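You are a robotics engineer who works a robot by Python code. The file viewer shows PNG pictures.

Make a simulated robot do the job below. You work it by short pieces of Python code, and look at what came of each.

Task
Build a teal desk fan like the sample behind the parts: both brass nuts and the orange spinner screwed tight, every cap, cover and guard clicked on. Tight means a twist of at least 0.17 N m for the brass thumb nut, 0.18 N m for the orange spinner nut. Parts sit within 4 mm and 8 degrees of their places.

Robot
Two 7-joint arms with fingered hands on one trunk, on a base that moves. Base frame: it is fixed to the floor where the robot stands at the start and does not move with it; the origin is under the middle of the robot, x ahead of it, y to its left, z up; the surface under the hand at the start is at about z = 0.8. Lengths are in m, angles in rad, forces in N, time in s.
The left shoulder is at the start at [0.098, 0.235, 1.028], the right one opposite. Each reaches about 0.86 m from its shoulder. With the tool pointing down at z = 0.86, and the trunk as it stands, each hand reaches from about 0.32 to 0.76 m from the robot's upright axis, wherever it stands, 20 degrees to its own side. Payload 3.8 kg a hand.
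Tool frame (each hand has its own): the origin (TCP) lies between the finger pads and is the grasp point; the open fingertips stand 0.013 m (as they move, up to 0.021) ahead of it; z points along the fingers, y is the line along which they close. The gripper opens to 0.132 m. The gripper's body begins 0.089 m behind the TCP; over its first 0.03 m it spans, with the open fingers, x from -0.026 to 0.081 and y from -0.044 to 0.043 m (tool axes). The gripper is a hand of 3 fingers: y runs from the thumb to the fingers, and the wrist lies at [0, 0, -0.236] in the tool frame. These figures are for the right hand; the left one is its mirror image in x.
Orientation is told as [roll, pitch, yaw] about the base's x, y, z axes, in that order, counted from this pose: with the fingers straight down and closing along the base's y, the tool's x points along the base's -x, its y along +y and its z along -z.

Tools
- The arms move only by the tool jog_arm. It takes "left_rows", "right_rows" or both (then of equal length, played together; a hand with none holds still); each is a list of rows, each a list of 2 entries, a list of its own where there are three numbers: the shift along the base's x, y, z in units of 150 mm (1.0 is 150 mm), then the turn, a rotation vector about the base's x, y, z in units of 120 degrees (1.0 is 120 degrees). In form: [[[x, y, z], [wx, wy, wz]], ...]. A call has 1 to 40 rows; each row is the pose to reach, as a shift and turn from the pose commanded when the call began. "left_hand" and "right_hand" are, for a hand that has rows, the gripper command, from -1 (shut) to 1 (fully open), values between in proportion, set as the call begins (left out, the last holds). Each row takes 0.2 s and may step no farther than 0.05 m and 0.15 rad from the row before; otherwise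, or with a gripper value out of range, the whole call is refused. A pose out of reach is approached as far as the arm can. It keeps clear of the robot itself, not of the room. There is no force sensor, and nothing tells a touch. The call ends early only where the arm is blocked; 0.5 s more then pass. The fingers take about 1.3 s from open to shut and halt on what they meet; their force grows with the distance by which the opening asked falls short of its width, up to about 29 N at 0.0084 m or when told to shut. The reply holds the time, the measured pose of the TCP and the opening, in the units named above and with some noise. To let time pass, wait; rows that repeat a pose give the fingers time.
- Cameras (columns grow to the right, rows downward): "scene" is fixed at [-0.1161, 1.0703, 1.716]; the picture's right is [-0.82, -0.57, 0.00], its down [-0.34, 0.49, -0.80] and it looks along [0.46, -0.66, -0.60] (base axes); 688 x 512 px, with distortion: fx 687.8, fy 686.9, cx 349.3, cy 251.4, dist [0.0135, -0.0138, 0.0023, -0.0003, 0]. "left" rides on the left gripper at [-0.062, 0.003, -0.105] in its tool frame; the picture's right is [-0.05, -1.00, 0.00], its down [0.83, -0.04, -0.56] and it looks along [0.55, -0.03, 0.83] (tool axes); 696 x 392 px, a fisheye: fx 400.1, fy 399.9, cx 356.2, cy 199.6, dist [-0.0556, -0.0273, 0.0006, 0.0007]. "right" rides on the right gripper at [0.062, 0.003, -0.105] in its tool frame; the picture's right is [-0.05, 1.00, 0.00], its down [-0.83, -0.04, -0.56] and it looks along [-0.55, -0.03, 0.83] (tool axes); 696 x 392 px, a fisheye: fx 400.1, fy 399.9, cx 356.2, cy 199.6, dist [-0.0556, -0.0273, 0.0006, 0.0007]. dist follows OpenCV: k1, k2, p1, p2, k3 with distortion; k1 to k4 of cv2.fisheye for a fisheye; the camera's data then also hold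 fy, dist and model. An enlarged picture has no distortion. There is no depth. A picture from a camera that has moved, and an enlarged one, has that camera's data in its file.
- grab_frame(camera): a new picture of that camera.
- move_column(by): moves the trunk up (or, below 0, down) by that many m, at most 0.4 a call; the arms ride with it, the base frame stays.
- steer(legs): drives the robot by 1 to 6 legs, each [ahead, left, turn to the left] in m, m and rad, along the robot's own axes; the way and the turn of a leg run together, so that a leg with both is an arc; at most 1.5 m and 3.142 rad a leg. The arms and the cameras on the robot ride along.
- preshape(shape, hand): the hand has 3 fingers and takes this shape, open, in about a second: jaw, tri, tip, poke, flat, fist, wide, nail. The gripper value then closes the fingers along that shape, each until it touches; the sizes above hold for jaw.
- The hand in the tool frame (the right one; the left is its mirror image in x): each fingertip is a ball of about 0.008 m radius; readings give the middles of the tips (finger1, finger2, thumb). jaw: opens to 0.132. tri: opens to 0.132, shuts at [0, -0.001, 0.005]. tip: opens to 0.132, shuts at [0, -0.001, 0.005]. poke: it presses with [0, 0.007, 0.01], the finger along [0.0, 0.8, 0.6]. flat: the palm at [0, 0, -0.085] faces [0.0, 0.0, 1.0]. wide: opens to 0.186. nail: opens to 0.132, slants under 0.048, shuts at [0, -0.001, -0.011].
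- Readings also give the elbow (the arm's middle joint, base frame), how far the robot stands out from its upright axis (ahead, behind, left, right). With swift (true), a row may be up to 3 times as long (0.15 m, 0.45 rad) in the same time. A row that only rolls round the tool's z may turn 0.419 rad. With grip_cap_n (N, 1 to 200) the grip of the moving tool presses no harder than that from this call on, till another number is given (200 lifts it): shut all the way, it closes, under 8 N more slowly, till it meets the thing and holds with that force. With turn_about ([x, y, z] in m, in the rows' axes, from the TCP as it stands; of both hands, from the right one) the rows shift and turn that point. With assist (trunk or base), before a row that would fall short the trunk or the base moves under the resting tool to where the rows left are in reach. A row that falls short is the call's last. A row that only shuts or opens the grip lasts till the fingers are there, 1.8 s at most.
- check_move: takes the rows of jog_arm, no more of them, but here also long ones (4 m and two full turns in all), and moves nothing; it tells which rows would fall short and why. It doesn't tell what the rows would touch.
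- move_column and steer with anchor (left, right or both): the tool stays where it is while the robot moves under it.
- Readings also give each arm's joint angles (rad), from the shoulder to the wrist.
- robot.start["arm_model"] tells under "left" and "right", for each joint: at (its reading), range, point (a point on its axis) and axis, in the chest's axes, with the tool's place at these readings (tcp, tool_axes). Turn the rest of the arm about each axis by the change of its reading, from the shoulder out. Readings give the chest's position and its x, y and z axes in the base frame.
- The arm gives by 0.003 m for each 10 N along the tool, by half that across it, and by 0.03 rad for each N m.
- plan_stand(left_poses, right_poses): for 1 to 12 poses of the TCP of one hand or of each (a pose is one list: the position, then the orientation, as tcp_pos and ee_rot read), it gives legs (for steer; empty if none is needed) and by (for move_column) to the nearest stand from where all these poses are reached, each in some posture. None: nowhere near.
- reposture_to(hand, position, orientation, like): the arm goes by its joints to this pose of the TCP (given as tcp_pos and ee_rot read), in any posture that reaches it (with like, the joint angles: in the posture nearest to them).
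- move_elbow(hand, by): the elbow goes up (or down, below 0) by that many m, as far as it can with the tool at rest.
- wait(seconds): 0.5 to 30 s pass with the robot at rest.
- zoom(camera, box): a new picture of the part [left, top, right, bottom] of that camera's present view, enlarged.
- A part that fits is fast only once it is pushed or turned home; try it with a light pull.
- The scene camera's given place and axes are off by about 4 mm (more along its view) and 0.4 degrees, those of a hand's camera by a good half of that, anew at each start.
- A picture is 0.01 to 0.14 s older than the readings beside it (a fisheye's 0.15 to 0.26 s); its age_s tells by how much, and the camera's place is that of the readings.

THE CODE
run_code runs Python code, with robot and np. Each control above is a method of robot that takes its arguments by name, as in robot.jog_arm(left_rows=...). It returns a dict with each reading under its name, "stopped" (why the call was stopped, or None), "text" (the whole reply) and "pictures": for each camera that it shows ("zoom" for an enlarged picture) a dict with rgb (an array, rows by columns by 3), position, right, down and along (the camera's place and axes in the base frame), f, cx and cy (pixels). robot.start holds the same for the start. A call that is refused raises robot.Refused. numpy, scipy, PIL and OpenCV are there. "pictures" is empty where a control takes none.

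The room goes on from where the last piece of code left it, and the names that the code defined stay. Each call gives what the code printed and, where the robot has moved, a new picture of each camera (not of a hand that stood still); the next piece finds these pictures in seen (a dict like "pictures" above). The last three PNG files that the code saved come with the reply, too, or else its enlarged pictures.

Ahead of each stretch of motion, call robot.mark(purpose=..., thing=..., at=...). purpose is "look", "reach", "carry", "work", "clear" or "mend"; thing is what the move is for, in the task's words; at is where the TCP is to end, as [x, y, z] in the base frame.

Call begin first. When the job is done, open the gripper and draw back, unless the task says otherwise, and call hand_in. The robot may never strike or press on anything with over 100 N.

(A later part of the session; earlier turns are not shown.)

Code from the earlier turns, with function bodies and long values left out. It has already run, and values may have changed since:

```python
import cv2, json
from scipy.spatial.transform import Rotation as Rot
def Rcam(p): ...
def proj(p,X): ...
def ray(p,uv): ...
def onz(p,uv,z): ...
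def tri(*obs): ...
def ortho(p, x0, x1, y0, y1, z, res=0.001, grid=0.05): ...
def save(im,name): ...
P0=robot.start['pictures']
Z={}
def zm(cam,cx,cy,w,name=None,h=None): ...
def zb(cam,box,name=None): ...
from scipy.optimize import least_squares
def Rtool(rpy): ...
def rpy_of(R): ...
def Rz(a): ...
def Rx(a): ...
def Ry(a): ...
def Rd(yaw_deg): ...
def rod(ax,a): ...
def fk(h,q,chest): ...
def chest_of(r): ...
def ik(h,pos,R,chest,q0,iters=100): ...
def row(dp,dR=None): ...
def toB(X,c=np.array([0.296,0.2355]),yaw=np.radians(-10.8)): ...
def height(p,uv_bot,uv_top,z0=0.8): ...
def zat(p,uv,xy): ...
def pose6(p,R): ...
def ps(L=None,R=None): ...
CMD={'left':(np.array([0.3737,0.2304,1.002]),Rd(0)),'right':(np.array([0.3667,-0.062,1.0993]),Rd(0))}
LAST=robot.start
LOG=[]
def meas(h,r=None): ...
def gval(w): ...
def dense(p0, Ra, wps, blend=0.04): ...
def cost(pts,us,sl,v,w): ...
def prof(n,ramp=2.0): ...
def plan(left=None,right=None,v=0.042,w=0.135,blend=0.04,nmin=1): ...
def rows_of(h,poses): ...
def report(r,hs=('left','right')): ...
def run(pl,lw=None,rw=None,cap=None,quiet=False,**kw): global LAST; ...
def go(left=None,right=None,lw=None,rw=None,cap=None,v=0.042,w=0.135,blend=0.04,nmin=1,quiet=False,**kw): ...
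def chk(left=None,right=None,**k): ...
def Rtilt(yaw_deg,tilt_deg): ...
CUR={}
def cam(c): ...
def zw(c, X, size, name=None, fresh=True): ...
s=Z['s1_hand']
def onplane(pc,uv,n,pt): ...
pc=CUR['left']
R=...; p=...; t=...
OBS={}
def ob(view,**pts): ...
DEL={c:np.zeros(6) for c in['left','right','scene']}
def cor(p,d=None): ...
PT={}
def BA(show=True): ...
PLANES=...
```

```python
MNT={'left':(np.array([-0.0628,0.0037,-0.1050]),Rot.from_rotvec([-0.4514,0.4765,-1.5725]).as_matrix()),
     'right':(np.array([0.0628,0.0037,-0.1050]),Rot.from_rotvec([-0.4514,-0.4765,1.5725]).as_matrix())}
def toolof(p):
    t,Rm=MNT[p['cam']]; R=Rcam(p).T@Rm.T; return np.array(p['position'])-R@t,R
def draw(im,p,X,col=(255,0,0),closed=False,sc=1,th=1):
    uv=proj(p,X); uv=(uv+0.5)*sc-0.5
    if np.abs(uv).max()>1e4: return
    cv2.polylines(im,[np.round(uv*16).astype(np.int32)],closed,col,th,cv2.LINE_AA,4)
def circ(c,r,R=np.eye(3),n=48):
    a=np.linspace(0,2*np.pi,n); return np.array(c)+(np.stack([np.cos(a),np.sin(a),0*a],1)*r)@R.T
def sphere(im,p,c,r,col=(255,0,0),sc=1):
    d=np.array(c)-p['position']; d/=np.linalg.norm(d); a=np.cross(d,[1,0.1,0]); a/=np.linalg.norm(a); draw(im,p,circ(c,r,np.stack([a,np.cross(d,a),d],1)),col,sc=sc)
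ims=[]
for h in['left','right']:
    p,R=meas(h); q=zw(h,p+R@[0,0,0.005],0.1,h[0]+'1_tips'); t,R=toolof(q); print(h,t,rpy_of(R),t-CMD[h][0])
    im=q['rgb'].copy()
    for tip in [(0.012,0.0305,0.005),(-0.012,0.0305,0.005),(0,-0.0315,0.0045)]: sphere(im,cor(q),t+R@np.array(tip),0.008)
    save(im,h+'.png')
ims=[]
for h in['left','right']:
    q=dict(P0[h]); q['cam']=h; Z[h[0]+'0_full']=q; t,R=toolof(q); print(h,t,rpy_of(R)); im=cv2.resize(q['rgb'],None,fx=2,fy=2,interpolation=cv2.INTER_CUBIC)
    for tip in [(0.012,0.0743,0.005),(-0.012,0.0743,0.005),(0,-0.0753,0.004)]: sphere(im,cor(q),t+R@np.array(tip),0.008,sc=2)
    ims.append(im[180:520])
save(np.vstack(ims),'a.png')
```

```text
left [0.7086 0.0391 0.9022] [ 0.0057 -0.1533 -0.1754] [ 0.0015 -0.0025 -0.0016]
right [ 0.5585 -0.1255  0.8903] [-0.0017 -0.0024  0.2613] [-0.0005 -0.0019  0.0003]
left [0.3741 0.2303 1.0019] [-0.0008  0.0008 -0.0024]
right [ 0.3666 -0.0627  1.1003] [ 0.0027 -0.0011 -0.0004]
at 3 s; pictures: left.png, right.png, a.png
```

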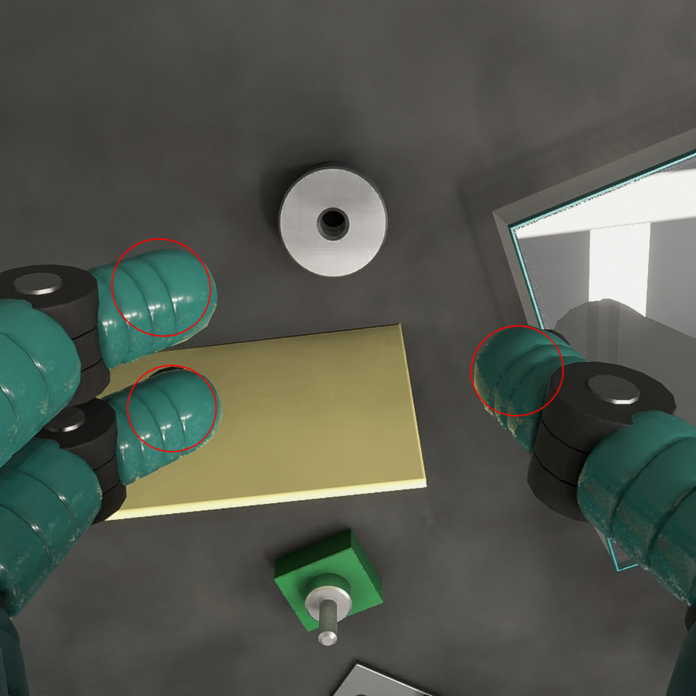

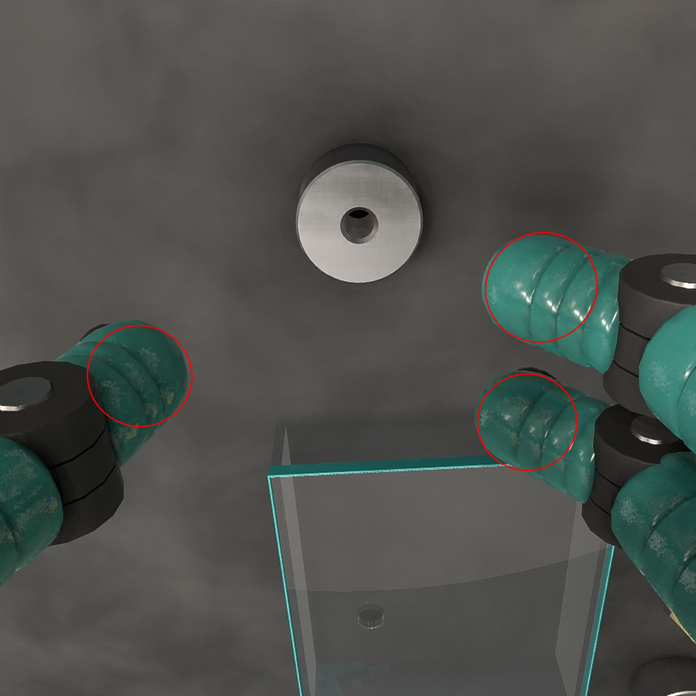

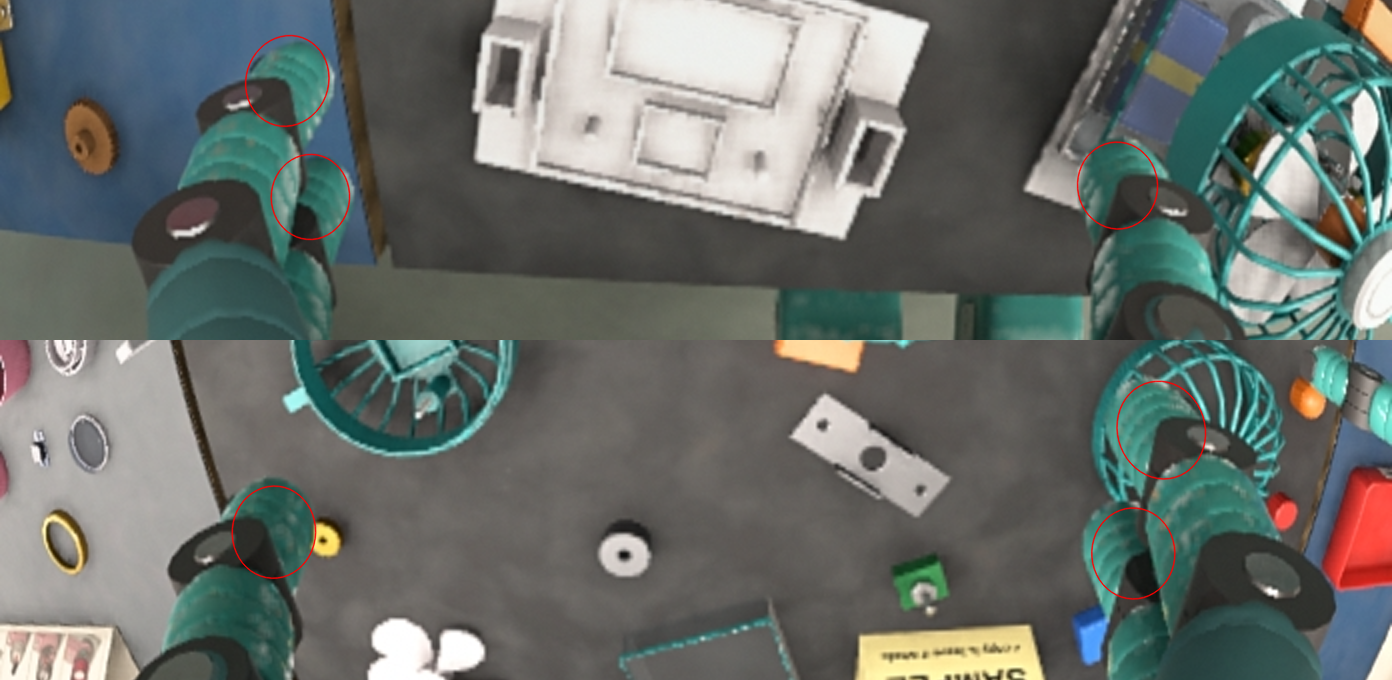

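```python
def est(h,usecam=True):
    p,R=meas(h); t,Rf,_,_=fk(h,LAST[h+'_joint angles'],chest_of(LAST)); Ps=[p,t]; Rs=[R,Rf]
    if usecam:
        q=cam(h); q['cam']=h; a,b=toolof(q); Ps.append(a); Rs.append(b)
    return np.mean(Ps,0),Rot.from_matrix(Rs).mean().as_matrix()
def offs(h,usecam=True): return est(h,usecam)[0]-CMD[h][0]
oL,oR=offs('left'),offs('right'); print(oL,oR)
RL=Rtilt(8,9); RR=Rd(15)
gL=np.r_[PT['w2'][:2],0.811]-RL@[0,0.001,0.005]; gR=np.r_[PT['w1'][:2],0.811]-RR@[0,0.001,0.005]
print(gL,gR)
a=dict(left=[(gL-oL+[0,0,0.017],RL)],right=[(gR-oR+[0,0,0.017],RR)],v=0.025)
chk(**a)
r=go(**a)
print(est('left')[0]-gL,est('right')[0]-gR)
```

```text
[ 0.0017 -0.0028 -0.0011] [-0.0002 -0.0015 -0.0004]
[0.7185 0.039  0.8159] [ 0.5598 -0.1219  0.816 ]
5 rows: every row is in reach
left fingertips at the last pose, as now bent (base frame): [[0.726, 0.073, 0.831], [0.702, 0.07, 0.827], [0.723, 0.01, 0.83]]
right fingertips at the last pose, as now bent (base frame): [[0.541, -0.093, 0.829], [0.564, -0.087, 0.829], [0.568, -0.151, 0.829]]
t 4.3 stopped None
  left [0.7165 0.0427 0.836 ] err mm [-0.3  0.8  2. ] rpy [-0.1 -9.1  7.7] rerr [-0.001 -0.001 -0.005] w 0.0463 elbow [0.4193, 0.1753, 1.0534]
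     q [2.173, 0.391, -1.307, 0.51, -1.656, 1.511, -0.843] tips [[-0.0125, 0.0306, 0.0054], [0.0123, 0.0296, 0.0051], [0.0004, -0.0321, 0.0045]]
  right [ 0.5592 -0.1183  0.8323] err mm [-0.8  2.  -1.1] rpy [ 0.  -0.2 15. ] rerr [ 0.001 -0.003  0.   ] w 0.0473 elbow [0.3897, -0.3625, 1.0768]
     q [2.112, 0.99, -1.391, 1.59, 1.714, -1.534, -0.764] tips [[0.0119, 0.0305, 0.0045], [-0.0121, 0.0311, 0.0054], [-0.001, -0.0313, 0.0044]]
[-0.0019  0.0037  0.0194] [-0.      0.0029  0.0172]
at 4 s; pictures: scene, right, left
```

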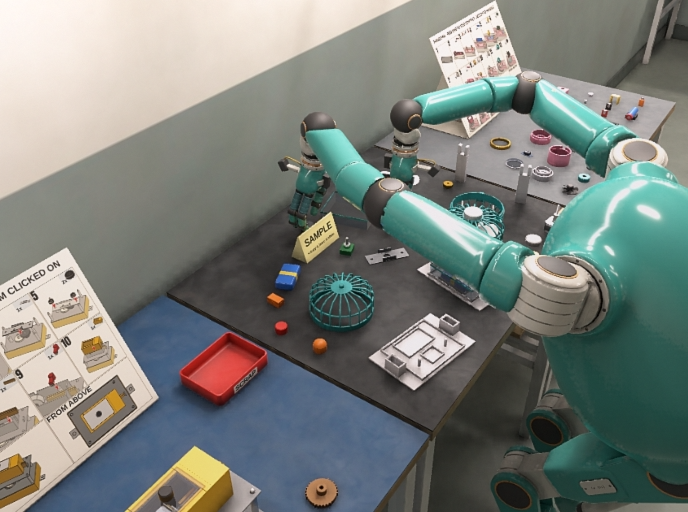

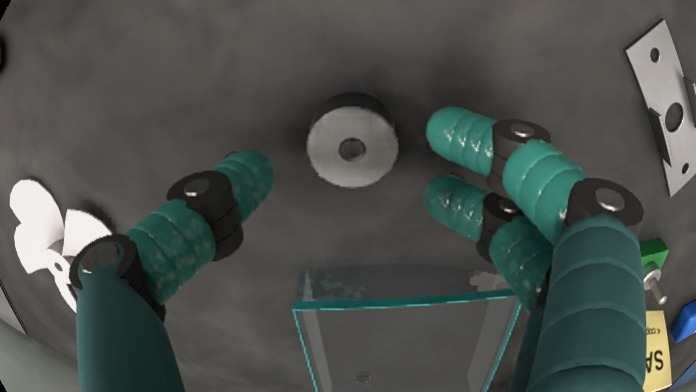

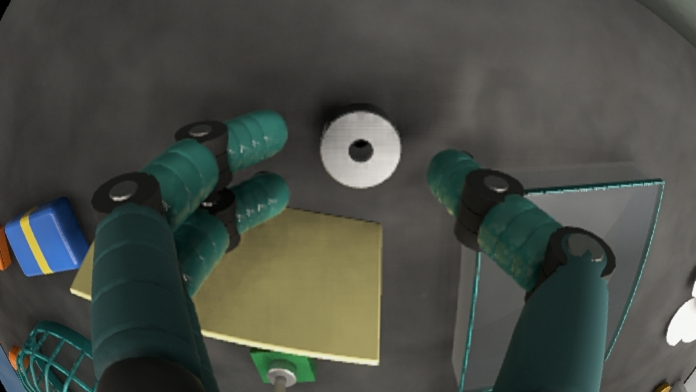

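```python
for r,c in LOG: print(r['t'],r['robot x, y, heading'],r['chest position'],r['chest axes'])
a=zw('left',PT['w2'],0.1,'l2_w'); b=zw('right',PT['w1'],0.1,'r2_w')
for q,k,n in[(a,'w2','a.png'),(b,'w1','b.png')]:
    im=q['rgb'].copy(); draw(im,cor(q),circ(PT[k],0.015)); draw(im,cor(q),circ(PT[k],0.0035)); draw(im,cor(q),circ(PT[k]-[0,0,0.0145],0.015),(0,255,0)); save(im,n); print(proj(cor(q),PT[k]))
```

```text
2.9 [-0.0, 0.0012, -0.001] [0.0503, -0.0006, 1.0275] [[0.8594, 0.0, -0.5113], [0.0, 1.0, 0.0], [0.5113, 0.0, 0.8594]]
4.3 [-0.0, 0.0012, -0.001] [0.0503, 0.0012, 1.0236] [[0.857, 0.0, -0.5153], [0.0, 1.0, -0.0001], [0.5153, 0.0001, 0.857]]
[[337.2119 365.6447]]
[[346.0691 376.1657]]
at 4 s; pictures: a.png, b.png
```

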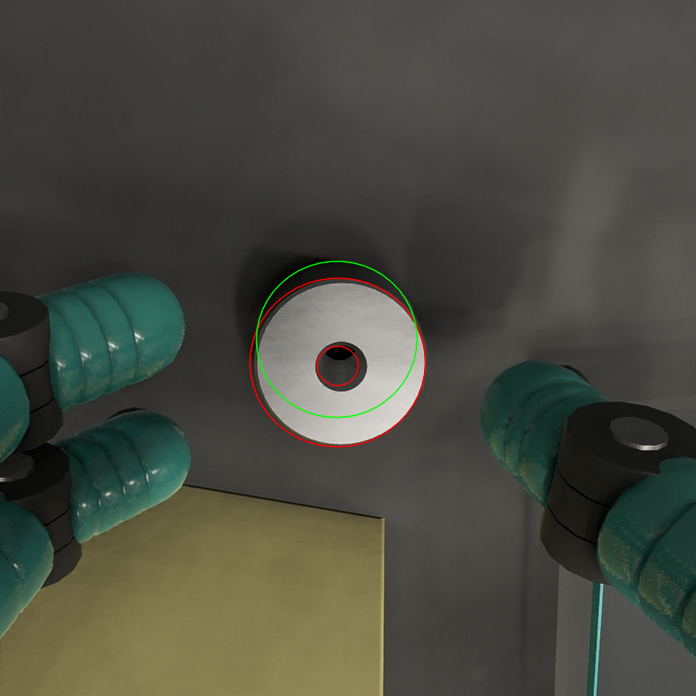

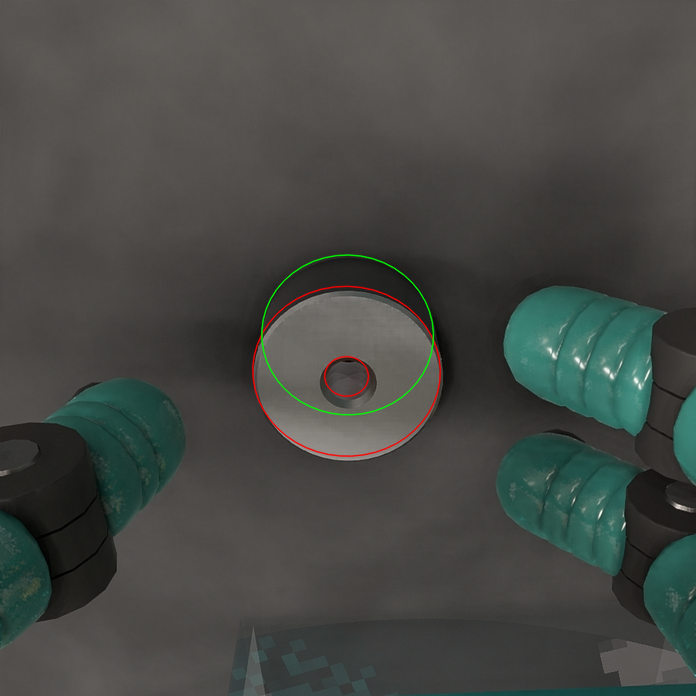

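```python
r=go(left=[(gL+[0,-0.0003,0.0005],RL)],right=[(gR+[0.0005,0,0.0005],RR)],v=0.008,nmin=3)
print(r['chest position'])
def hold(hs,n=1): return {h:[CMD[h]]*n for h in hs}
def grip(hs,w,cap=None,n=1,quiet=False):
    return run(hold(hs,n),lw=w if 'left' in hs else None,rw=w if 'right' in hs else None,cap=cap,quiet=quiet)
eL=meas('left')[0]-gL; eR=meas('right')[0]-gR; print(eL,eR)
if max(np.abs(eL).max(),np.abs(eR).max())<0.0025:
    r=grip(['left','right'],0,cap=10)
```

```text
t 5.8 stopped None
  left [0.719  0.0375 0.8168] err mm [ 0.5 -1.2  0.4] rpy [-0.1 -9.1  7.7] rerr [-0.002 -0.001 -0.005] w 0.0466 elbow [0.4158, 0.1675, 1.0385]
     q [2.152, 0.358, -1.312, 0.464, -1.66, 1.482, -0.86] tips [[-0.0125, 0.0306, 0.0054], [0.0123, 0.0296, 0.0051], [0.0004, -0.0321, 0.0045]]
  right [ 0.5611 -0.1223  0.8167] err mm [ 0.8 -0.4  0.2] rpy [ 0.  -0.2 14.9] rerr [ 0.001 -0.003 -0.002] w 0.0473 elbow [0.393, -0.3689, 1.068]
     q [2.082, 0.99, -1.398, 1.599, 1.691, -1.51, -0.764] tips [[0.0119, 0.0305, 0.0045], [-0.0121, 0.0311, 0.0054], [-0.001, -0.0313, 0.0044]]
[0.0503, 0.0011, 1.0236]
[ 0.0005 -0.0015  0.0009] [ 0.0013 -0.0004  0.0007]
t 7.7 stopped None
  left [0.7194 0.0371 0.8165] err mm [ 0.9 -1.6  0.1] rpy [-0.1 -9.1  7.7] rerr [-0.001 -0.001 -0.006] w 0.0232 elbow [0.4158, 0.1675, 1.0385]
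     q [2.15, 0.358, -1.312, 0.464, -1.662, 1.48, -0.86] tips [[-0.0116, 0.0186, 0.0049], [0.0129, 0.0186, 0.0053], [0.0008, -0.02, 0.0036]]
  right [ 0.5609 -0.1221  0.8165] err mm [ 0.6 -0.2  0. ] rpy [ 0.1 -0.3 14.9] rerr [ 0.002 -0.005 -0.002] w 0.0235 elbow [0.3932, -0.3653, 1.0659]
     q [2.082, 0.99, -1.398, 1.599, 1.691, -1.51, -0.763] tips [[0.0128, 0.0205, 0.0052], [-0.0115, 0.0192, 0.0049], [-0.001, -0.0189, 0.004]]
at 8 s; pictures: scene, right, left
```

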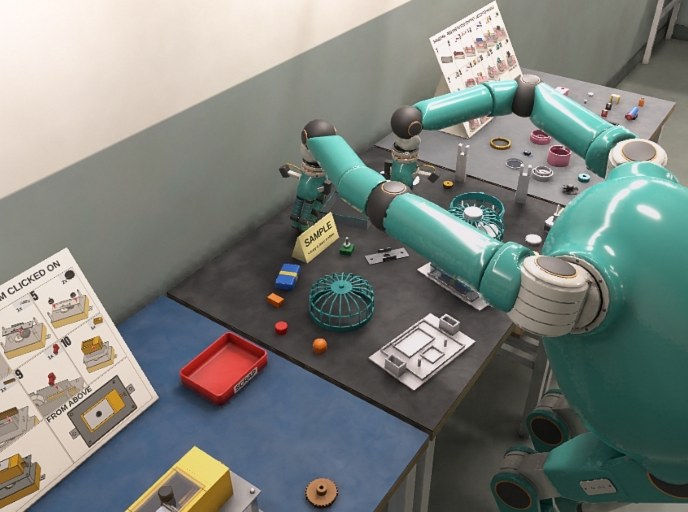

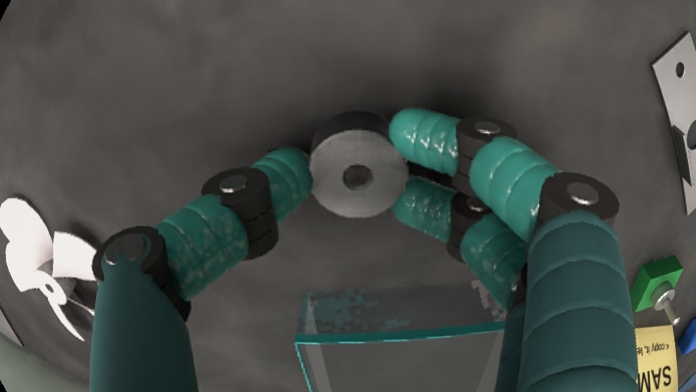

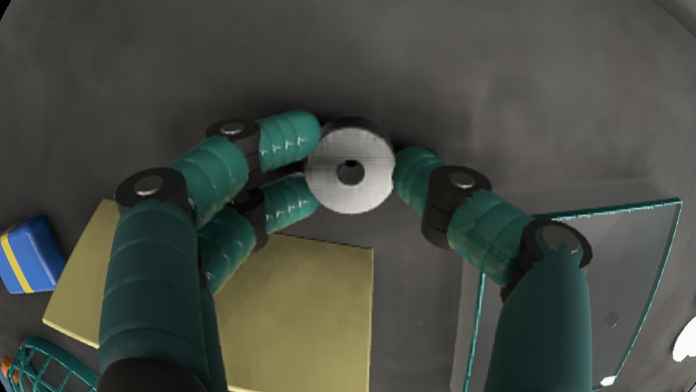

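```python
BYAW=-10.9
pegR=PT['pegR']
RR=Rd(BYAW+90)
a=dict(left=[(gL+[-0.01,0,0.09],RL),((0.62,0.25,0.94),Rtilt(-10,9)),((0.44,0.43,0.93),Rtilt(-35,9))],
       right=[(gR+[0,0,0.10],Rd(20)),((0.50,0.10,0.93),Rd(45)),((0.36,0.19,0.92),Rd(68)),((pegR[0],pegR[1],0.873),RR)],blend=0.06)
chk(**a)
pl=plan(**a); q={h:np.array(LAST[h+'_joint angles']) for h in pl}
for i in range(len(pl['left'])):
    s=''
    for h in pl:
        q[h],e=ik(h,*pl[h][i],chest_of(LAST),q[h]); pts=fk(h,q[h],chest_of(LAST))[2]; s+=' %s tcp %s el %s'%(h,np.round(pl[h][i][0],3),np.round(pts[3],3))
    print(i,s)
print(q)
```

```text
16 rows: every row is in reach
left fingertips at the last pose, as now bent (base frame): [[0.462, 0.438, 0.927], [0.442, 0.452, 0.923], [0.43, 0.413, 0.926]]
right fingertips at the last pose, as now bent (base frame): [[0.245, 0.195, 0.868], [0.249, 0.218, 0.868], [0.285, 0.199, 0.869]]
0  left tcp [0.717 0.039 0.826] el [0.414 0.168 1.046] right tcp [ 0.56  -0.122  0.827] el [ 0.389 -0.367  1.072]
1  left tcp [0.714 0.039 0.856] el [0.414 0.173 1.062] right tcp [ 0.56  -0.122  0.857] el [ 0.387 -0.366  1.086]
2  left tcp [0.705 0.052 0.892] el [0.416 0.2   1.081] right tcp [ 0.557 -0.112  0.896] el [ 0.388 -0.356  1.103]
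3  left tcp [0.691 0.082 0.912] el [0.415 0.251 1.09 ] right tcp [ 0.549 -0.08   0.917] el [ 0.394 -0.333  1.113]
4  left tcp [0.675 0.118 0.919] el [0.409 0.299 1.092] right tcp [ 0.538 -0.041  0.921] el [ 0.402 -0.304  1.116]
5  left tcp [0.66  0.154 0.925] el [0.397 0.34  1.093] right tcp [ 0.527 -0.001  0.924] el [ 0.407 -0.272  1.118]
6  left tcp [0.645 0.191 0.93 ] el [0.382 0.376 1.094] right tcp [0.517 0.038 0.926] el [ 0.409 -0.238  1.12 ]
7  left tcp [0.628 0.226 0.935] el [0.362 0.409 1.095] right tcp [0.502 0.076 0.928] el [ 0.407 -0.204  1.122]
8  left tcp [0.606 0.259 0.938] el [0.339 0.441 1.096] right tcp [0.478 0.109 0.928] el [ 0.403 -0.177  1.123]
9  left tcp [0.58  0.29  0.938] el [0.31  0.469 1.096] right tcp [0.446 0.135 0.926] el [ 0.399 -0.158  1.124]
10  left tcp [0.552 0.318 0.936] el [0.278 0.495 1.098] right tcp [0.412 0.157 0.924] el [ 0.394 -0.14   1.125]
11  left tcp [0.524 0.346 0.935] el [0.243 0.515 1.102] right tcp [0.376 0.176 0.919] el [ 0.388 -0.121  1.124]
12  left tcp [0.496 0.374 0.933] el [0.205 0.53  1.108] right tcp [0.34  0.19  0.908] el [ 0.382 -0.105  1.121]
13  left tcp [0.468 0.402 0.932] el [0.166 0.539 1.116] right tcp [0.303 0.197 0.891] el [ 0.378 -0.092  1.115]
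14  left tcp [0.447 0.423 0.93 ] el [0.137 0.542 1.122] right tcp [0.276 0.201 0.878] el [ 0.374 -0.082  1.11 ]
15  left tcp [0.44 0.43 0.93] el [0.128 0.543 1.124] right tcp [0.267 0.202 0.873] el [ 0.372 -0.078  1.108]
{'left': array([ 1.861 ,  2.022 , -1.1192,  1.9229, -1.1862,  1.5144, -1.7725]), 'right': array([ 2.4234,  0.1177, -1.2678,  1.6168,  1.7991, -1.5512, -0.9238])}
at 8 s; pictures: scene
```

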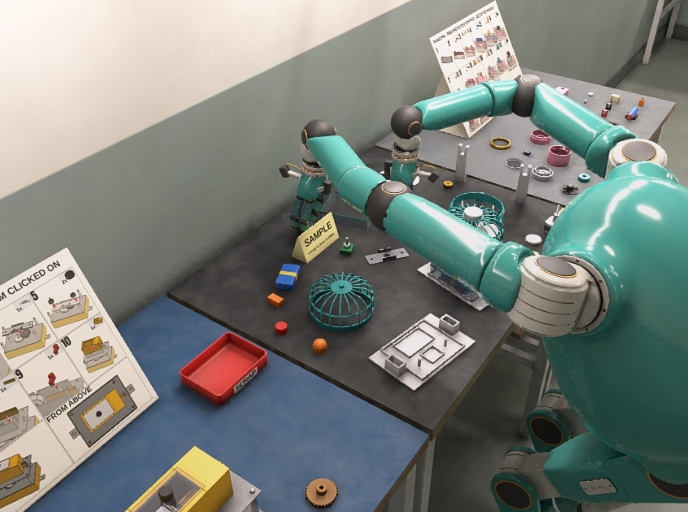

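```python
robot.mark(purpose='carry',thing='grey base weight to its peg',at=[pegR[0],pegR[1],0.822])
r=run(pl); print(r['chest position'])
```

```text
t 11.3 stopped None
  left [0.4394 0.4315 0.9322] err mm [-0.6  1.5  2.2] rpy [ -0.3  -9.1 -35. ] rerr [-0.006  0.002 -0.   ] w 0.0229 elbow [0.1236, 0.5417, 1.1255]
     q [1.861, 2.032, -1.117, 1.92, -1.176, 1.518, -1.782] tips [[-0.0116, 0.0186, 0.0049], [0.0129, 0.0186, 0.0053], [-0.0006, -0.0185, 0.0047]]
  right [0.265  0.2018 0.8734] err mm [-1.5 -0.4  0.4] rpy [ 0.  -0.3 79. ] rerr [ 0.005 -0.001 -0.003] w 0.0228 elbow [0.3718, -0.0803, 1.1087]
     q [2.426, 0.119, -1.265, 1.627, 1.798, -1.545, -0.911] tips [[0.0128, 0.0205, 0.0052], [-0.0115, 0.0192, 0.0049], [-0.001, -0.0189, 0.004]]
[0.0504, 0.0011, 1.0233]
at 11 s; pictures: scene, right, left
```

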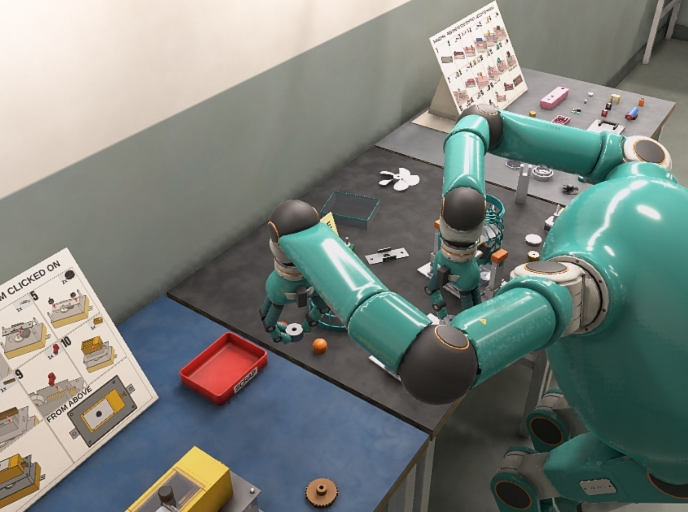

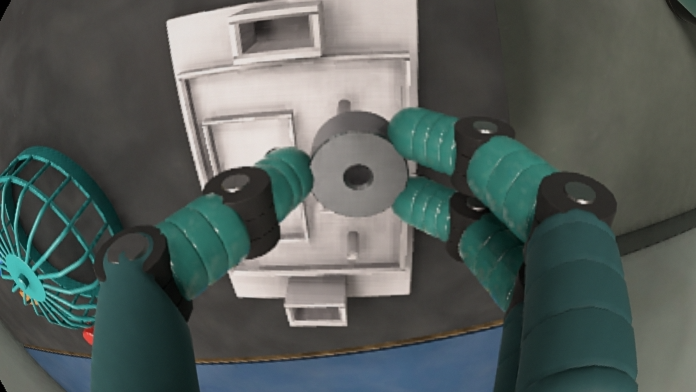

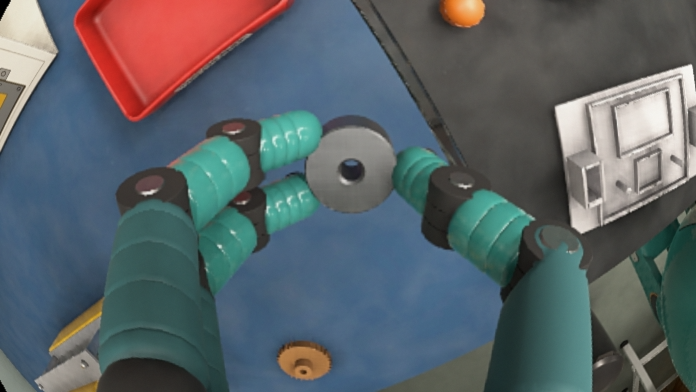

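```python
a=zw('right',[0.292,0.2,0.81],0.13,'r3_a'); b=zw('right',[0.29,0.27,0.81],0.15,'r3_b',False); c=zw('left',[0.296,0.25,0.81],0.19,'l3_base')
```

```text
at 11 s; pictures: 106_zoom.png, 107_zoom.png, 109_zoom.png
```

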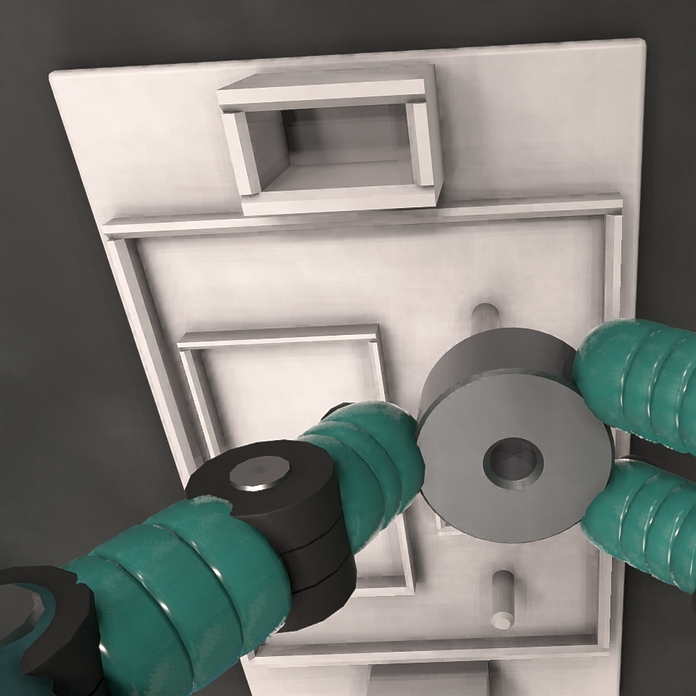

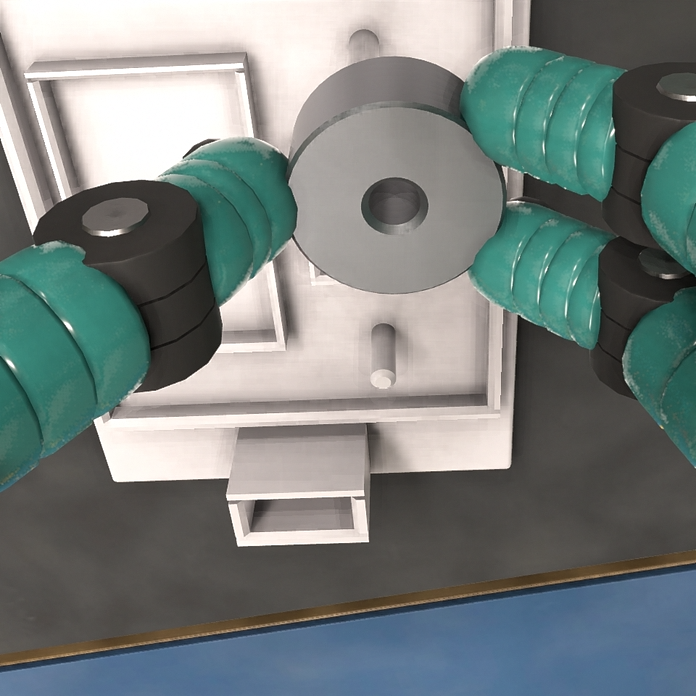

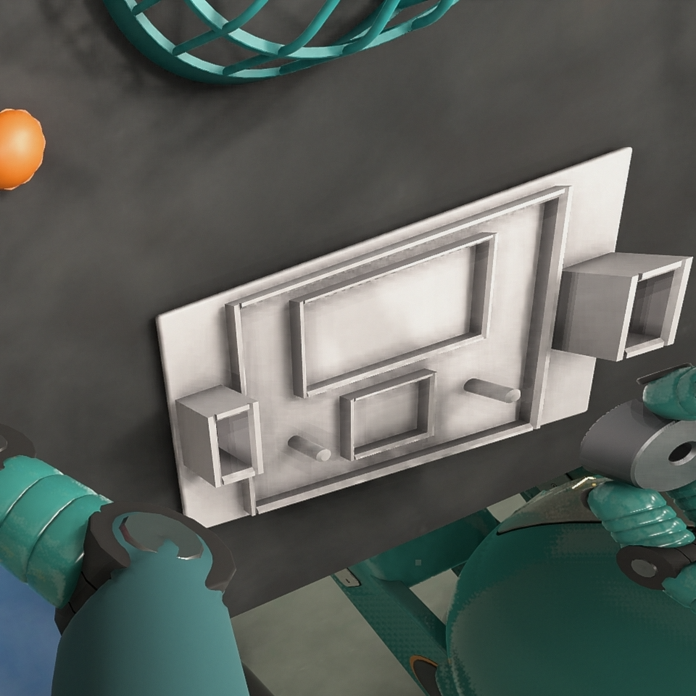

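```python
ob('r3_a',rim2=(104,226),rim4=(623,199),rim3=(609,655),bt2=(177,342),bt4=(381,332),bt3=(415,594),pegL=(502,621),sRa=(217,89),sRb=(424,79),sRc=(435,207),sRd=(243,216))
ob('r3_b',pegL=(382,380),rim3=(500,417),bt3=(286,350),bt2=(25,72),bt4=(248,60),sLa=(236,546),sLb=(369,542),sLc=(365,491),sLd=(226,495))
ob('l3_base',rim1=(232,307),rim2=(572,187),rim3=(254,516),rim4=(539,429),bt1=(299,304),bt2=(497,235),bt3=(305,398),bt4=(488,337),pk1=(349,401),pk2=(436,372),pk3=(351,461),pk4=(431,436),pegL=(325,455),pegR=(514,396),sRa=(692,257),sRd=(632,277),sRc=(616,361),sRb=(672,344),sLa=(208,417),sLd=(258,402),sLc=(263,472),sLb=(218,486))
ob('l_base',sLa=(80,309),sLd=(146,322),sLc=(134,417),sLb=(73,405),sRd=(545,418),sRa=(601,430),sRb=(565,513),sRc=(513,503),bt1=(259,246),bt2=(480,299),pk1=(286,403),pk2=(384,421))
ob('l2_w',w2=(341,366)); ob('r2_w',w1=(348,383))
PERT={}
def stopkey(p): return (p['cam'],)+tuple(np.round(p['position'],4))
def cor(p,d=None,e=None):
    d=DEL[p['cam']] if d is None else d
    d=d+(PERT.get(stopkey(p),0) if e is None else e)
    R=Rcam(p); q=dict(p); q['position']=np.array(p['position'])+R.T@d[:3]
    Rn=(R.T@Rot.from_rotvec(d[3:]).as_matrix()).T; q['right'],q['down'],q['along']=Rn
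    return q
TOBS=[('l1_tips',(0.012,0.0305,0.005),(176,412)),('l1_tips',(-0.012,0.0305,0.005),(167,299)),('l1_tips',(0,-0.0315,0.0045),(518,372)),
      ('r1_tips',(0.012,0.0305,0.005),(537,286)),('r1_tips',(-0.012,0.0305,0.005),(524,423)),('r1_tips',(0,-0.0315,0.0045),(137,372))]
def mountcam(p):
    t,Rm=MNT[p['cam']]; q=dict(p); q['position']=t; q['right'],q['down'],q['along']=Rm.T; return q
def BA(show=None):
    names=[k for k in OBS if len(OBS[k])>1]; cs=['left','right','scene']
    X0=np.array([PT[k] if k in PT else tri(*[(cor(Z[v]),uv) for v,uv in OBS[k].items()])[0] for k in names])
    sig={'left':[.002,.002,.004]+[.0035]*3,'right':[.002,.002,.004]+[.0035]*3,'scene':[.004,.004,.008]+[.007]*3}
    views=sorted({v for k in names for v in OBS[k]}); stops=sorted({stopkey(Z[v]) for v in views if Z[v]['cam']!='scene'}); ns=len(stops); o=18+6*ns
    idx={v:[(i,OBS[k][v]) for i,k in enumerate(names) if v in OBS[k]] for v in views}
    def f(x,det=False):
        X=x[o:].reshape(-1,3); res=[]; D={}
        for v in views:
            sk=stopkey(Z[v]); e=x[18+6*stops.index(sk):][:6] if sk in stops else np.zeros(6)
            q=cor(Z[v],x[6*cs.index(Z[v]['cam']):][:6],e); ii=[i for i,_ in idx[v]]
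            e=proj(q,X[ii])-np.array([uv for _,uv in idx[v]]); res.append(e.ravel()/1.0); D[v]={names[i]:np.round(a,1) for i,a in zip(ii,e)}
        for v,Xt,uv in TOBS: res.append((proj(cor(mountcam(Z[v]),x[6*cs.index(Z[v]['cam']):][:6],np.zeros(6)),Xt)[0]-uv)/6)
        for j,c in enumerate(cs): res.append(x[6*j:6*j+6]/np.array(sig[c]))
        res.append((x[18:o].reshape(-1,6)/np.array([.0004]*3+[.0015]*3)).ravel())
        for pl in PLANES:
            zz=X[[names.index(k) for k in pl if k in names],2]; res.append((zz-zz.mean())/0.0002)
        return D if det else np.concatenate(res)
    s=least_squares(f,np.r_[np.concatenate([DEL[c] for c in cs]),np.concatenate([PERT.get(k,np.zeros(6)) for k in stops]),X0.ravel()],x_scale=0.001,loss='soft_l1',f_scale=1.5,max_nfev=25)
    sd=np.sqrt(np.diag(np.linalg.inv(s.jac.T@s.jac)))
    for j,c in enumerate(cs):
        DEL[c]=s.x[6*j:6*j+6]; print(c,np.round(DEL[c]*1000,2),'sd',np.round(sd[6*j:6*j+6]*1000,2))
    for j,k in enumerate(stops): PERT[k]=s.x[18+6*j:24+6*j]
    print('pert rms',np.round(1000*np.sqrt((s.x[18:o].reshape(-1,6)**2).mean(0)),2))
    for k,X in zip(names,s.x[o:].reshape(-1,3)): PT[k]=X
    D=f(s.x,True)
    print('rms',round(float(np.sqrt(np.mean(np.concatenate([np.square(list(D[v].values())).ravel() for v in D])))),2),'big',[(v,k,e) for v in D for k,e in D[v].items() if np.abs(e).max()>2.5])
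    for k in (show or []): print(k,PT[k],end='; ')
PLANES[-1]=['rim1','rim2','rim3','rim4']; PLANES+=[['bt1','bt2','bt3','bt4'],['pk1','pk2','pk3','pk4'],['sRa','sRb','sRc','sRd','sLa','sLb','sLc','sLd']]
BA(['stA','w1','w2','s1','s2','s3','s4','sh','k1','k2','k3','k4','kh'])
S=np.array([PT[k] for k in['sRa','sRb','sRc','sRd','sLa','sLb','sLc','sLd']]); BC=S.mean(0)[:2]
e=PT['rim1']-PT['rim2']+PT['rim3']-PT['rim4']+S[4:].mean(0)-S[:4].mean(0); BYAW=np.degrees(np.arctan2(e[1],e[0]))-90; print('\n',BC,BYAW)
def toB(X): return np.r_[Rz(-np.radians(BYAW))[:2,:2]@(np.array(X)[:2]-BC),X[2]]
def fromB(x,y,z): return np.r_[BC+Rz(np.radians(BYAW))[:2,:2]@np.array([x,y]),z]
for k in PT:
    if k[:2] in('ri','bt','pk','pe','sR','sL'): print(k,np.round(toB(PT[k])*1000,1))
```

```text
left [-0.03  1.39 -3.61  2.4   0.42 -3.75] sd [0.52 0.63 0.97 1.94 1.57 1.45]
right [ 1.48 -0.35  7.23 -0.35  1.99 -2.95] sd [0.47 0.55 0.93 1.71 1.73 1.48]
scene [ 2.19  1.38 -3.31  0.86 -4.49 -0.3 ] sd [2.74 2.82 2.8  1.78 1.84 1.71]
pert rms [0.23 0.2  0.15 0.75 0.45 0.85]
rms 0.7 big [('r_base', 'bt4', array([-0.3, -2.8]))]
stA [ 0.4698 -0.004   0.8013]; w1 [ 0.5601 -0.1195  0.8147]; w2 [0.7199 0.0408 0.8146]; s1 [0.587  0.04   0.8114]; s2 [0.5773 0.0681 0.8115]; s3 [0.6021 0.0764 0.8115]; s4 [0.6115 0.0484 0.8115]; sh [0.5942 0.0582 0.8356]; k1 [ 0.6294 -0.1297  0.8269]; k2 [ 0.6028 -0.0365  0.8272]; k3 [ 0.7155 -0.0051  0.8269]; k4 [ 0.7414 -0.098   0.8269]; kh [ 0.6781 -0.0896  0.8266]; 
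 [0.2981 0.2354] -10.949238301701087
pegL [-22.8  36.7 821.6]
pegR [-23.  -37.3 821.6]
rim1 [ 51.2  61.7 810.3]
rim3 [-51.6  61.  810.4]
rim4 [-51.7 -61.3 810.3]
pk3 [-38.8  17.  809.9]
pk4 [-38.8 -17.  809.9]
bt3 [  0.3  36.3 810.2]
bt4 [ -0.2 -36.6 809.9]
rim2 [ 51.2 -61.1 810.2]
bt2 [ 43.5 -36.4 810. ]
sRa [ 16.7 -85.7 828.4]
sRb [-16.8 -85.5 828.4]
sRc [-16.6 -66.  828.6]
sRd [ 16.9 -66.  828.5]
sLa [ 16.9  85.7 828.4]
sLb [-16.9  85.3 828.5]
sLc [-16.9  66.1 828.4]
sLd [ 16.7  66.1 828.4]
bt1 [ 43.1  36.7 810.1]
pk1 [ -8.2  17.6 809.9]
pk2 [ -7.  -17.2 809.9]
at 11 s; pictures: none, as the robot has not moved
```

```python
def C(n): return cor(Z[n])
def toolc(n):
    # tool pose at view n with the fitted per-stop correction
    p=Z[n]; q=cor(p,np.zeros(6)); return toolof(q)
def fitcirc(p,pts,r,z0,R=np.eye(3),fixz=False):
    # centre of a circle of radius r (plane given by R) from outline pixels
    def f(x):
        c=np.r_[x[:2],z0 if fixz else x[2]]; rr=x[2] if fixz else r
        return [(np.linalg.norm(onplane(p,uv,R[:,2],c)-c)-rr)*1e3 for uv in pts]
    c0=np.mean([onz(p,uv,z0) for uv in pts],0); s=least_squares(f,np.r_[c0[:2],r if fixz else z0],x_scale=0.001); return s.x,np.round(s.fun,2)
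X,res=tri((C('r3_a'),(513,463)),(C('l3_base'),(686,450))); print(X,res)
t,R=toolc('r3_a'); print('tool',t,rpy_of(R),'est',est('right')[0],'cmd',CMD['right'][0]); wR=R.T@(X-t); print('in hand',wR)
t2,R2=toolc('r2_w'); print('expected',Rd(15).T@(PT['w1']-(gR+[0.001,0,0.0005])))
print('peg base',onz(C('r3_a'),(485,316),0.8045),fromB(-0.023,-0.037,0.8216), 'plate z',zat(C('l3_base'),(471,386),fromB(-0.023,-0.037,0)),zat(C('r3_b'),(383,333),fromB(-0.023,0.037,0)))
```

```text
[0.2628 0.2014 0.8721] [0.0007 0.0007]
tool [0.2649 0.2013 0.8735] [-0.0003 -0.0057  1.3817] est [0.2647 0.2019 0.8735] cmd [0.2665 0.2022 0.873 ]
in hand [0.0003 0.0021 0.0013]
expected [0.0001 0.0024 0.0018]
peg base [0.2686 0.2035 0.8045] [0.2684 0.2035 0.8216] plate z [0.2681 0.2038 0.8049] [0.2826 0.2761 0.8044]
at 11 s; pictures: none, as the robot has not moved
```

```python
def tcp_for(X,inh,R): return np.array(X)-R@np.array(inh)
wR=np.array([0.0002,0.0022,0.0015])
T=tcp_for(fromB(-0.023,-0.037,0.8195),wR,RR); print(T)
r=go(right=[(T+[0.001,0,0.021],RR)],v=0.012)
p,R=est('right'); e=p+R@wR-fromB(-0.023,-0.037,0.8195); print('e',e)
if np.linalg.norm(e[:2])<0.0022:
    c=CMD['right'][0]-np.r_[e[:2]*0.7,0]
    r=go(right=[(np.r_[c[:2],T[2]+0.017],RR),(np.r_[c[:2],T[2]+0.002],RR)],v=0.006,blend=0.002)
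    p,R=est('right'); print(p+R@wR-fromB(-0.023,-0.037,0.8195))
```

```text
[0.2706 0.2033 0.821 ]
t 12.6 stopped None
  right [0.2701 0.2039 0.8426] err mm [-1.5  0.6  0.6] rpy [ 0.1 -0.3 78.8] rerr [ 0.005  0.001 -0.005] w 0.0228 elbow [0.3765, -0.0769, 1.0962]
     q [2.382, 0.105, -1.328, 1.628, 1.752, -1.494, -0.92] tips [[0.0128, 0.0205, 0.0052], [-0.0115, 0.0192, 0.0049], [-0.001, -0.0189, 0.004]]
e [-0.0003  0.0001  0.0208]
t 14.0 stopped None
  right [0.2721 0.204  0.8242] err mm [0.3 0.8 1.2] rpy [ 0.1 -0.3 79. ] rerr [ 0.005  0.001 -0.003] w 0.0233 elbow [0.3771, -0.0766, 1.0871]
     q [2.354, 0.093, -1.354, 1.623, 1.723, -1.475, -0.92] tips [[0.0128, 0.0205, 0.0052], [-0.0115, 0.0192, 0.0049], [-0.001, -0.0189, 0.004]]
[0.0014 0.0007 0.0035]
at 14 s; pictures: scene, right
```

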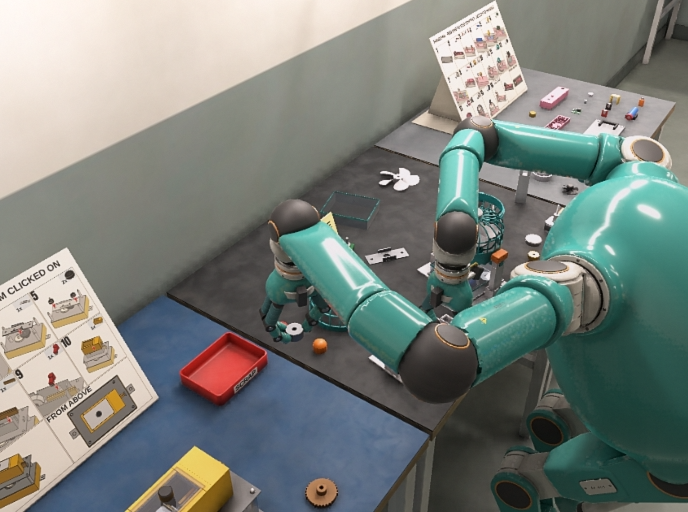

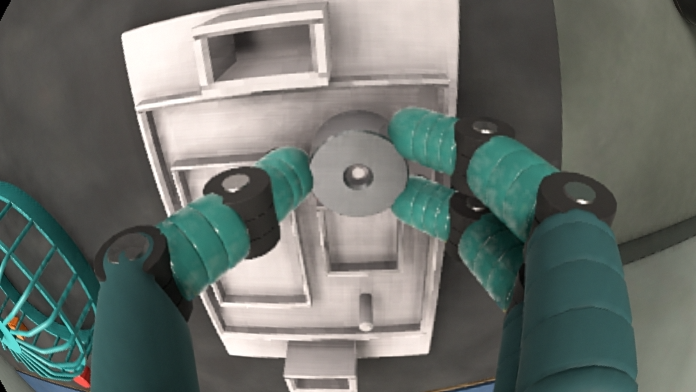

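```python
print('ridge',tri((C('l1_b'),(387,186)),(C('r_sw'),(238,555)),(C('s_sign'),(431,123))), onz(C('r_sw'),(196,288),0.7995),onz(C('r_sw'),(690,269),0.7995))
q=cam('right'); q['cam']='right'; m=cor(mountcam(q),e=np.zeros(6))
def hubs(m,pts):
    for n,uv,x in pts: print(n,onplane(m,uv,np.array([1.,0,0]),[x,0,0]))
hubs(m,[('thDIP',(234,181),0.0105),('thPIP',(127,244),0.012),('fDIP',(484,127),0.0225),('fPIP',(581,193),0.024)])
hubs(m,[('thDIP',(197,186),0.0105),('thPIP',(101,256),0.012),('fDIP',(521,130),0.0225),('fPIP',(605,203),0.024)])
a=zw('right',[0.268,0.2035,0.82],0.07,'r4')
```

```text
ridge (array([0.6623, 0.0245, 0.8611]), array([0.0001, 0.0001, 0.0001])) [0.6404 0.0243 0.7995] [0.6406 0.1361 0.7995]
thDIP [ 0.0105 -0.0284 -0.0153]
thPIP [ 0.012  -0.0474 -0.042 ]
fDIP [ 0.0225  0.0331 -0.0156]
fPIP [ 0.024   0.0429 -0.0471]
thDIP [ 0.0105 -0.0385 -0.0167]
thPIP [ 0.012  -0.0531 -0.0463]
fDIP [ 0.0225  0.0422 -0.0173]
fPIP [ 0.024   0.0467 -0.0506]
at 14 s; pictures: 118_zoom.png
```

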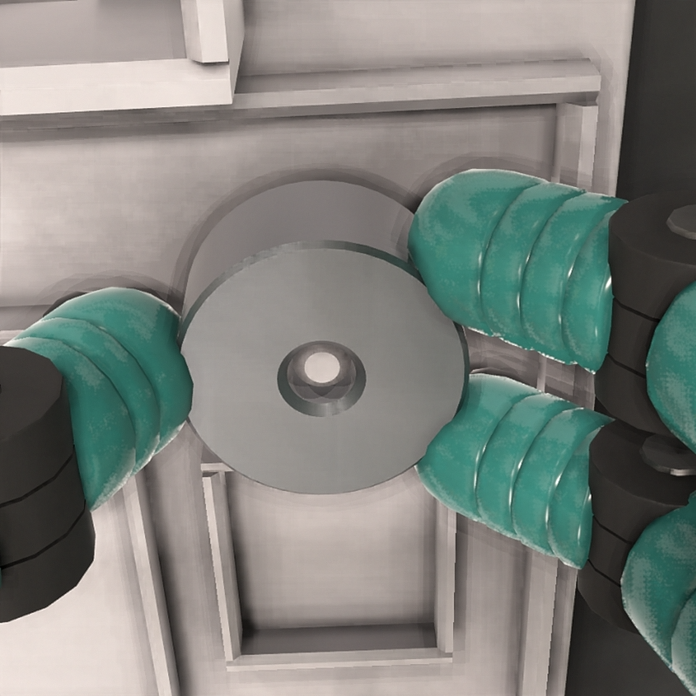

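```python
robot.mark(purpose='clear',thing='grey base weight',at=list(CMD['right'][0]+[0,0,0.06]))
r=grip(['right'],0.037,quiet=True)
SW=np.mean([PT[k] for k in['s1','s2','s3','s4']],0); e=PT['s4']-PT['s1']+PT['s3']-PT['s2']; e2=PT['s2']-PT['s1']+PT['s3']-PT['s4']
swyaw=(np.degrees(np.arctan2(e[1],e[0]))+np.degrees(np.arctan2(e2[1],e2[0]))-90)/2; print(SW,swyaw)
Rsw_rel=Ry(-np.radians(2.5))@Rd(90)     # hand relative to the switch frame
Rs=Rz(np.radians(swyaw))@Rsw_rel; print(Rs[:,2])
gS=np.r_[SW[:2],0.809]-Rs@[0,-0.0005,0.005]
robot.mark(purpose='reach',thing='green switch',at=list(gS))
a=dict(right=[(CMD['right'][0]+[0,0,0.085],RR),((0.44,0.15,0.915),Rd(92)),(gS+[-0.004,0,0.095],Rs),(gS+[-0.001,0,0.035],Rs)],blend=0.045)
chk(**a); r=go(**a)
q=zw('right',SW,0.1,'r5_sw'); im=q['rgb'].copy(); draw(im,cor(q),[PT[k] for k in['s1','s2','s3','s4']],closed=True); save(im,'a.png')
```

```text
[0.5945 0.0582 0.8115] 18.740089627605542
[ 0.0413  0.014  -0.999 ]
14 rows: every row is in reach
right fingertips at the last pose, as now bent (base frame): [[0.572, 0.039, 0.843], [0.565, 0.062, 0.843], [0.621, 0.068, 0.847]]
t 18.6 stopped None
  right [0.5951 0.0598 0.8494] err mm [2.3 1.8 0.4] rpy [ -2.5  -0.1 108.7] rerr [ 0.001 -0.    -0.001] w 0.0373 elbow [0.4152, -0.1894, 1.0613]
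     q [2.201, 0.438, -1.316, 1.035, 1.621, -1.597, -2.391] tips [[0.0119, 0.0262, 0.0048], [-0.0126, 0.0254, 0.0053], [-0.0001, -0.0275, 0.0037]]
at 19 s; pictures: scene, right, a.png
```

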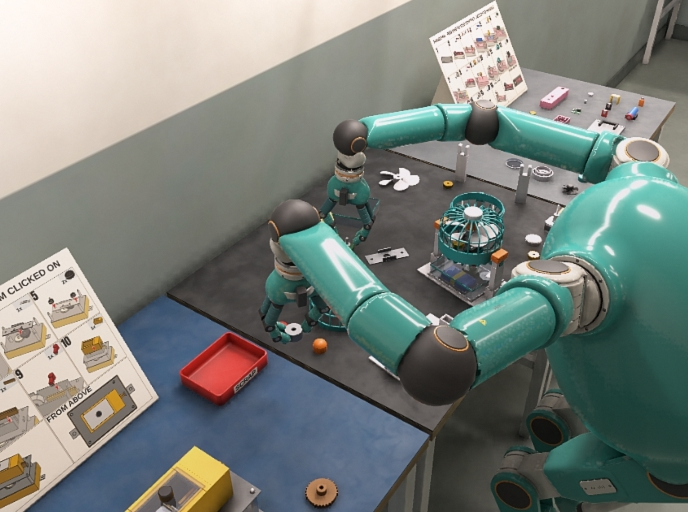

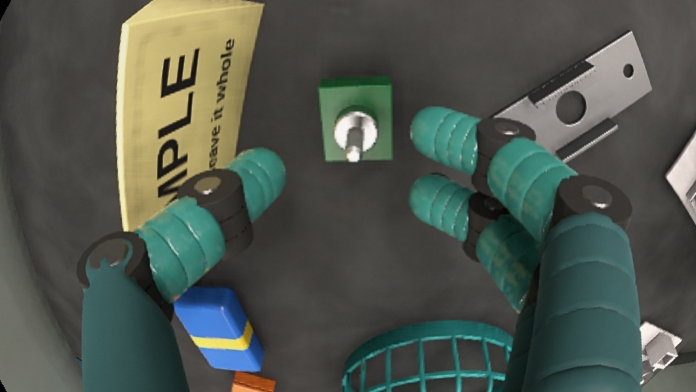

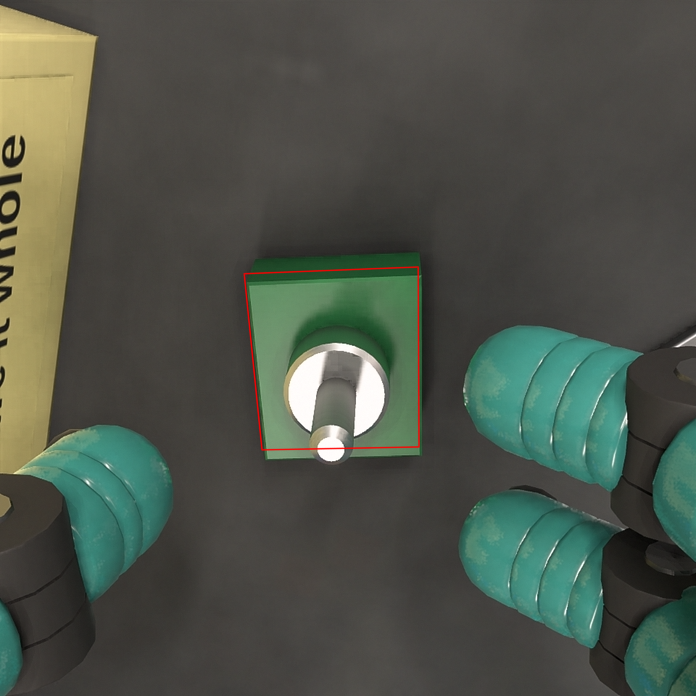

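```python
ob('r5_sw',s4=(248,284),s1=(421,276),s2=(421,455),s3=(266,459),sh=(330,448))
BA(['s1','s3','sh','pegL','pegR'])
q=C('r5_sw'); SW=np.mean([onz(q,OBS[k]['r5_sw'],0.8115) for k in['s1','s2','s3','s4']],0); print('\n',SW,toolc('r5_sw')[0],est('right')[0],CMD['right'][0])
```

```text
left [-0.12  1.77 -3.7   2.05  0.56 -3.8 ] sd [0.49 0.61 0.97 1.92 1.56 1.43]
right [ 1.67 -0.67  6.8  -0.76  1.83 -3.16] sd [0.43 0.54 0.91 1.66 1.69 1.47]
scene [ 2.46  1.34 -4.05  0.89 -4.47 -0.53] sd [2.75 2.82 2.8  1.77 1.84 1.7 ]
pert rms [0.23 0.32 0.15 0.73 0.51 0.74]
rms 0.71 big [('r_base', 'bt4', array([-0.5, -2.8]))]
s1 [0.5865 0.04   0.8118]; s3 [0.6014 0.0765 0.8119]; sh [0.5938 0.0585 0.8361]; pegL [0.2822 0.2758 0.8218]; pegR [0.268  0.2032 0.8218]; 
 [0.5938 0.0584 0.8115] [0.5943 0.0602 0.8488] [0.5942 0.0603 0.849 ] [0.5928 0.058  0.849 ]
at 19 s; pictures: none, as the robot has not moved
```

```python
gS=np.r_[SW[:2],0.809]-Rs@[0,-0.0005,0.005]
r=go(right=[(gS+[-0.0007,-0.0008,0],Rs)],v=0.012)
e=est('right')[0]-gS; print(e)
if np.abs(e).max()<0.002: r=grip(['right'],0,cap=10)
q=zw('right',SW,0.08,'r6_sw')
```

```text
t 20.0 stopped None
  right [0.5938 0.06   0.8163] err mm [1.3 2.6 2.3] rpy [ -2.5  -0.1 108.7] rerr [ 0.001 -0.    -0.001] w 0.0376 elbow [0.4189, -0.1943, 1.0457]
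     q [2.147, 0.435, -1.328, 1.058, 1.585, -1.553, -2.379] tips [[0.0119, 0.0262, 0.0048], [-0.0126, 0.0254, 0.0053], [-0.0001, -0.0275, 0.0037]]
[0.0008 0.0018 0.0023]
at 20 s; pictures: scene, right, 129_zoom.png
```

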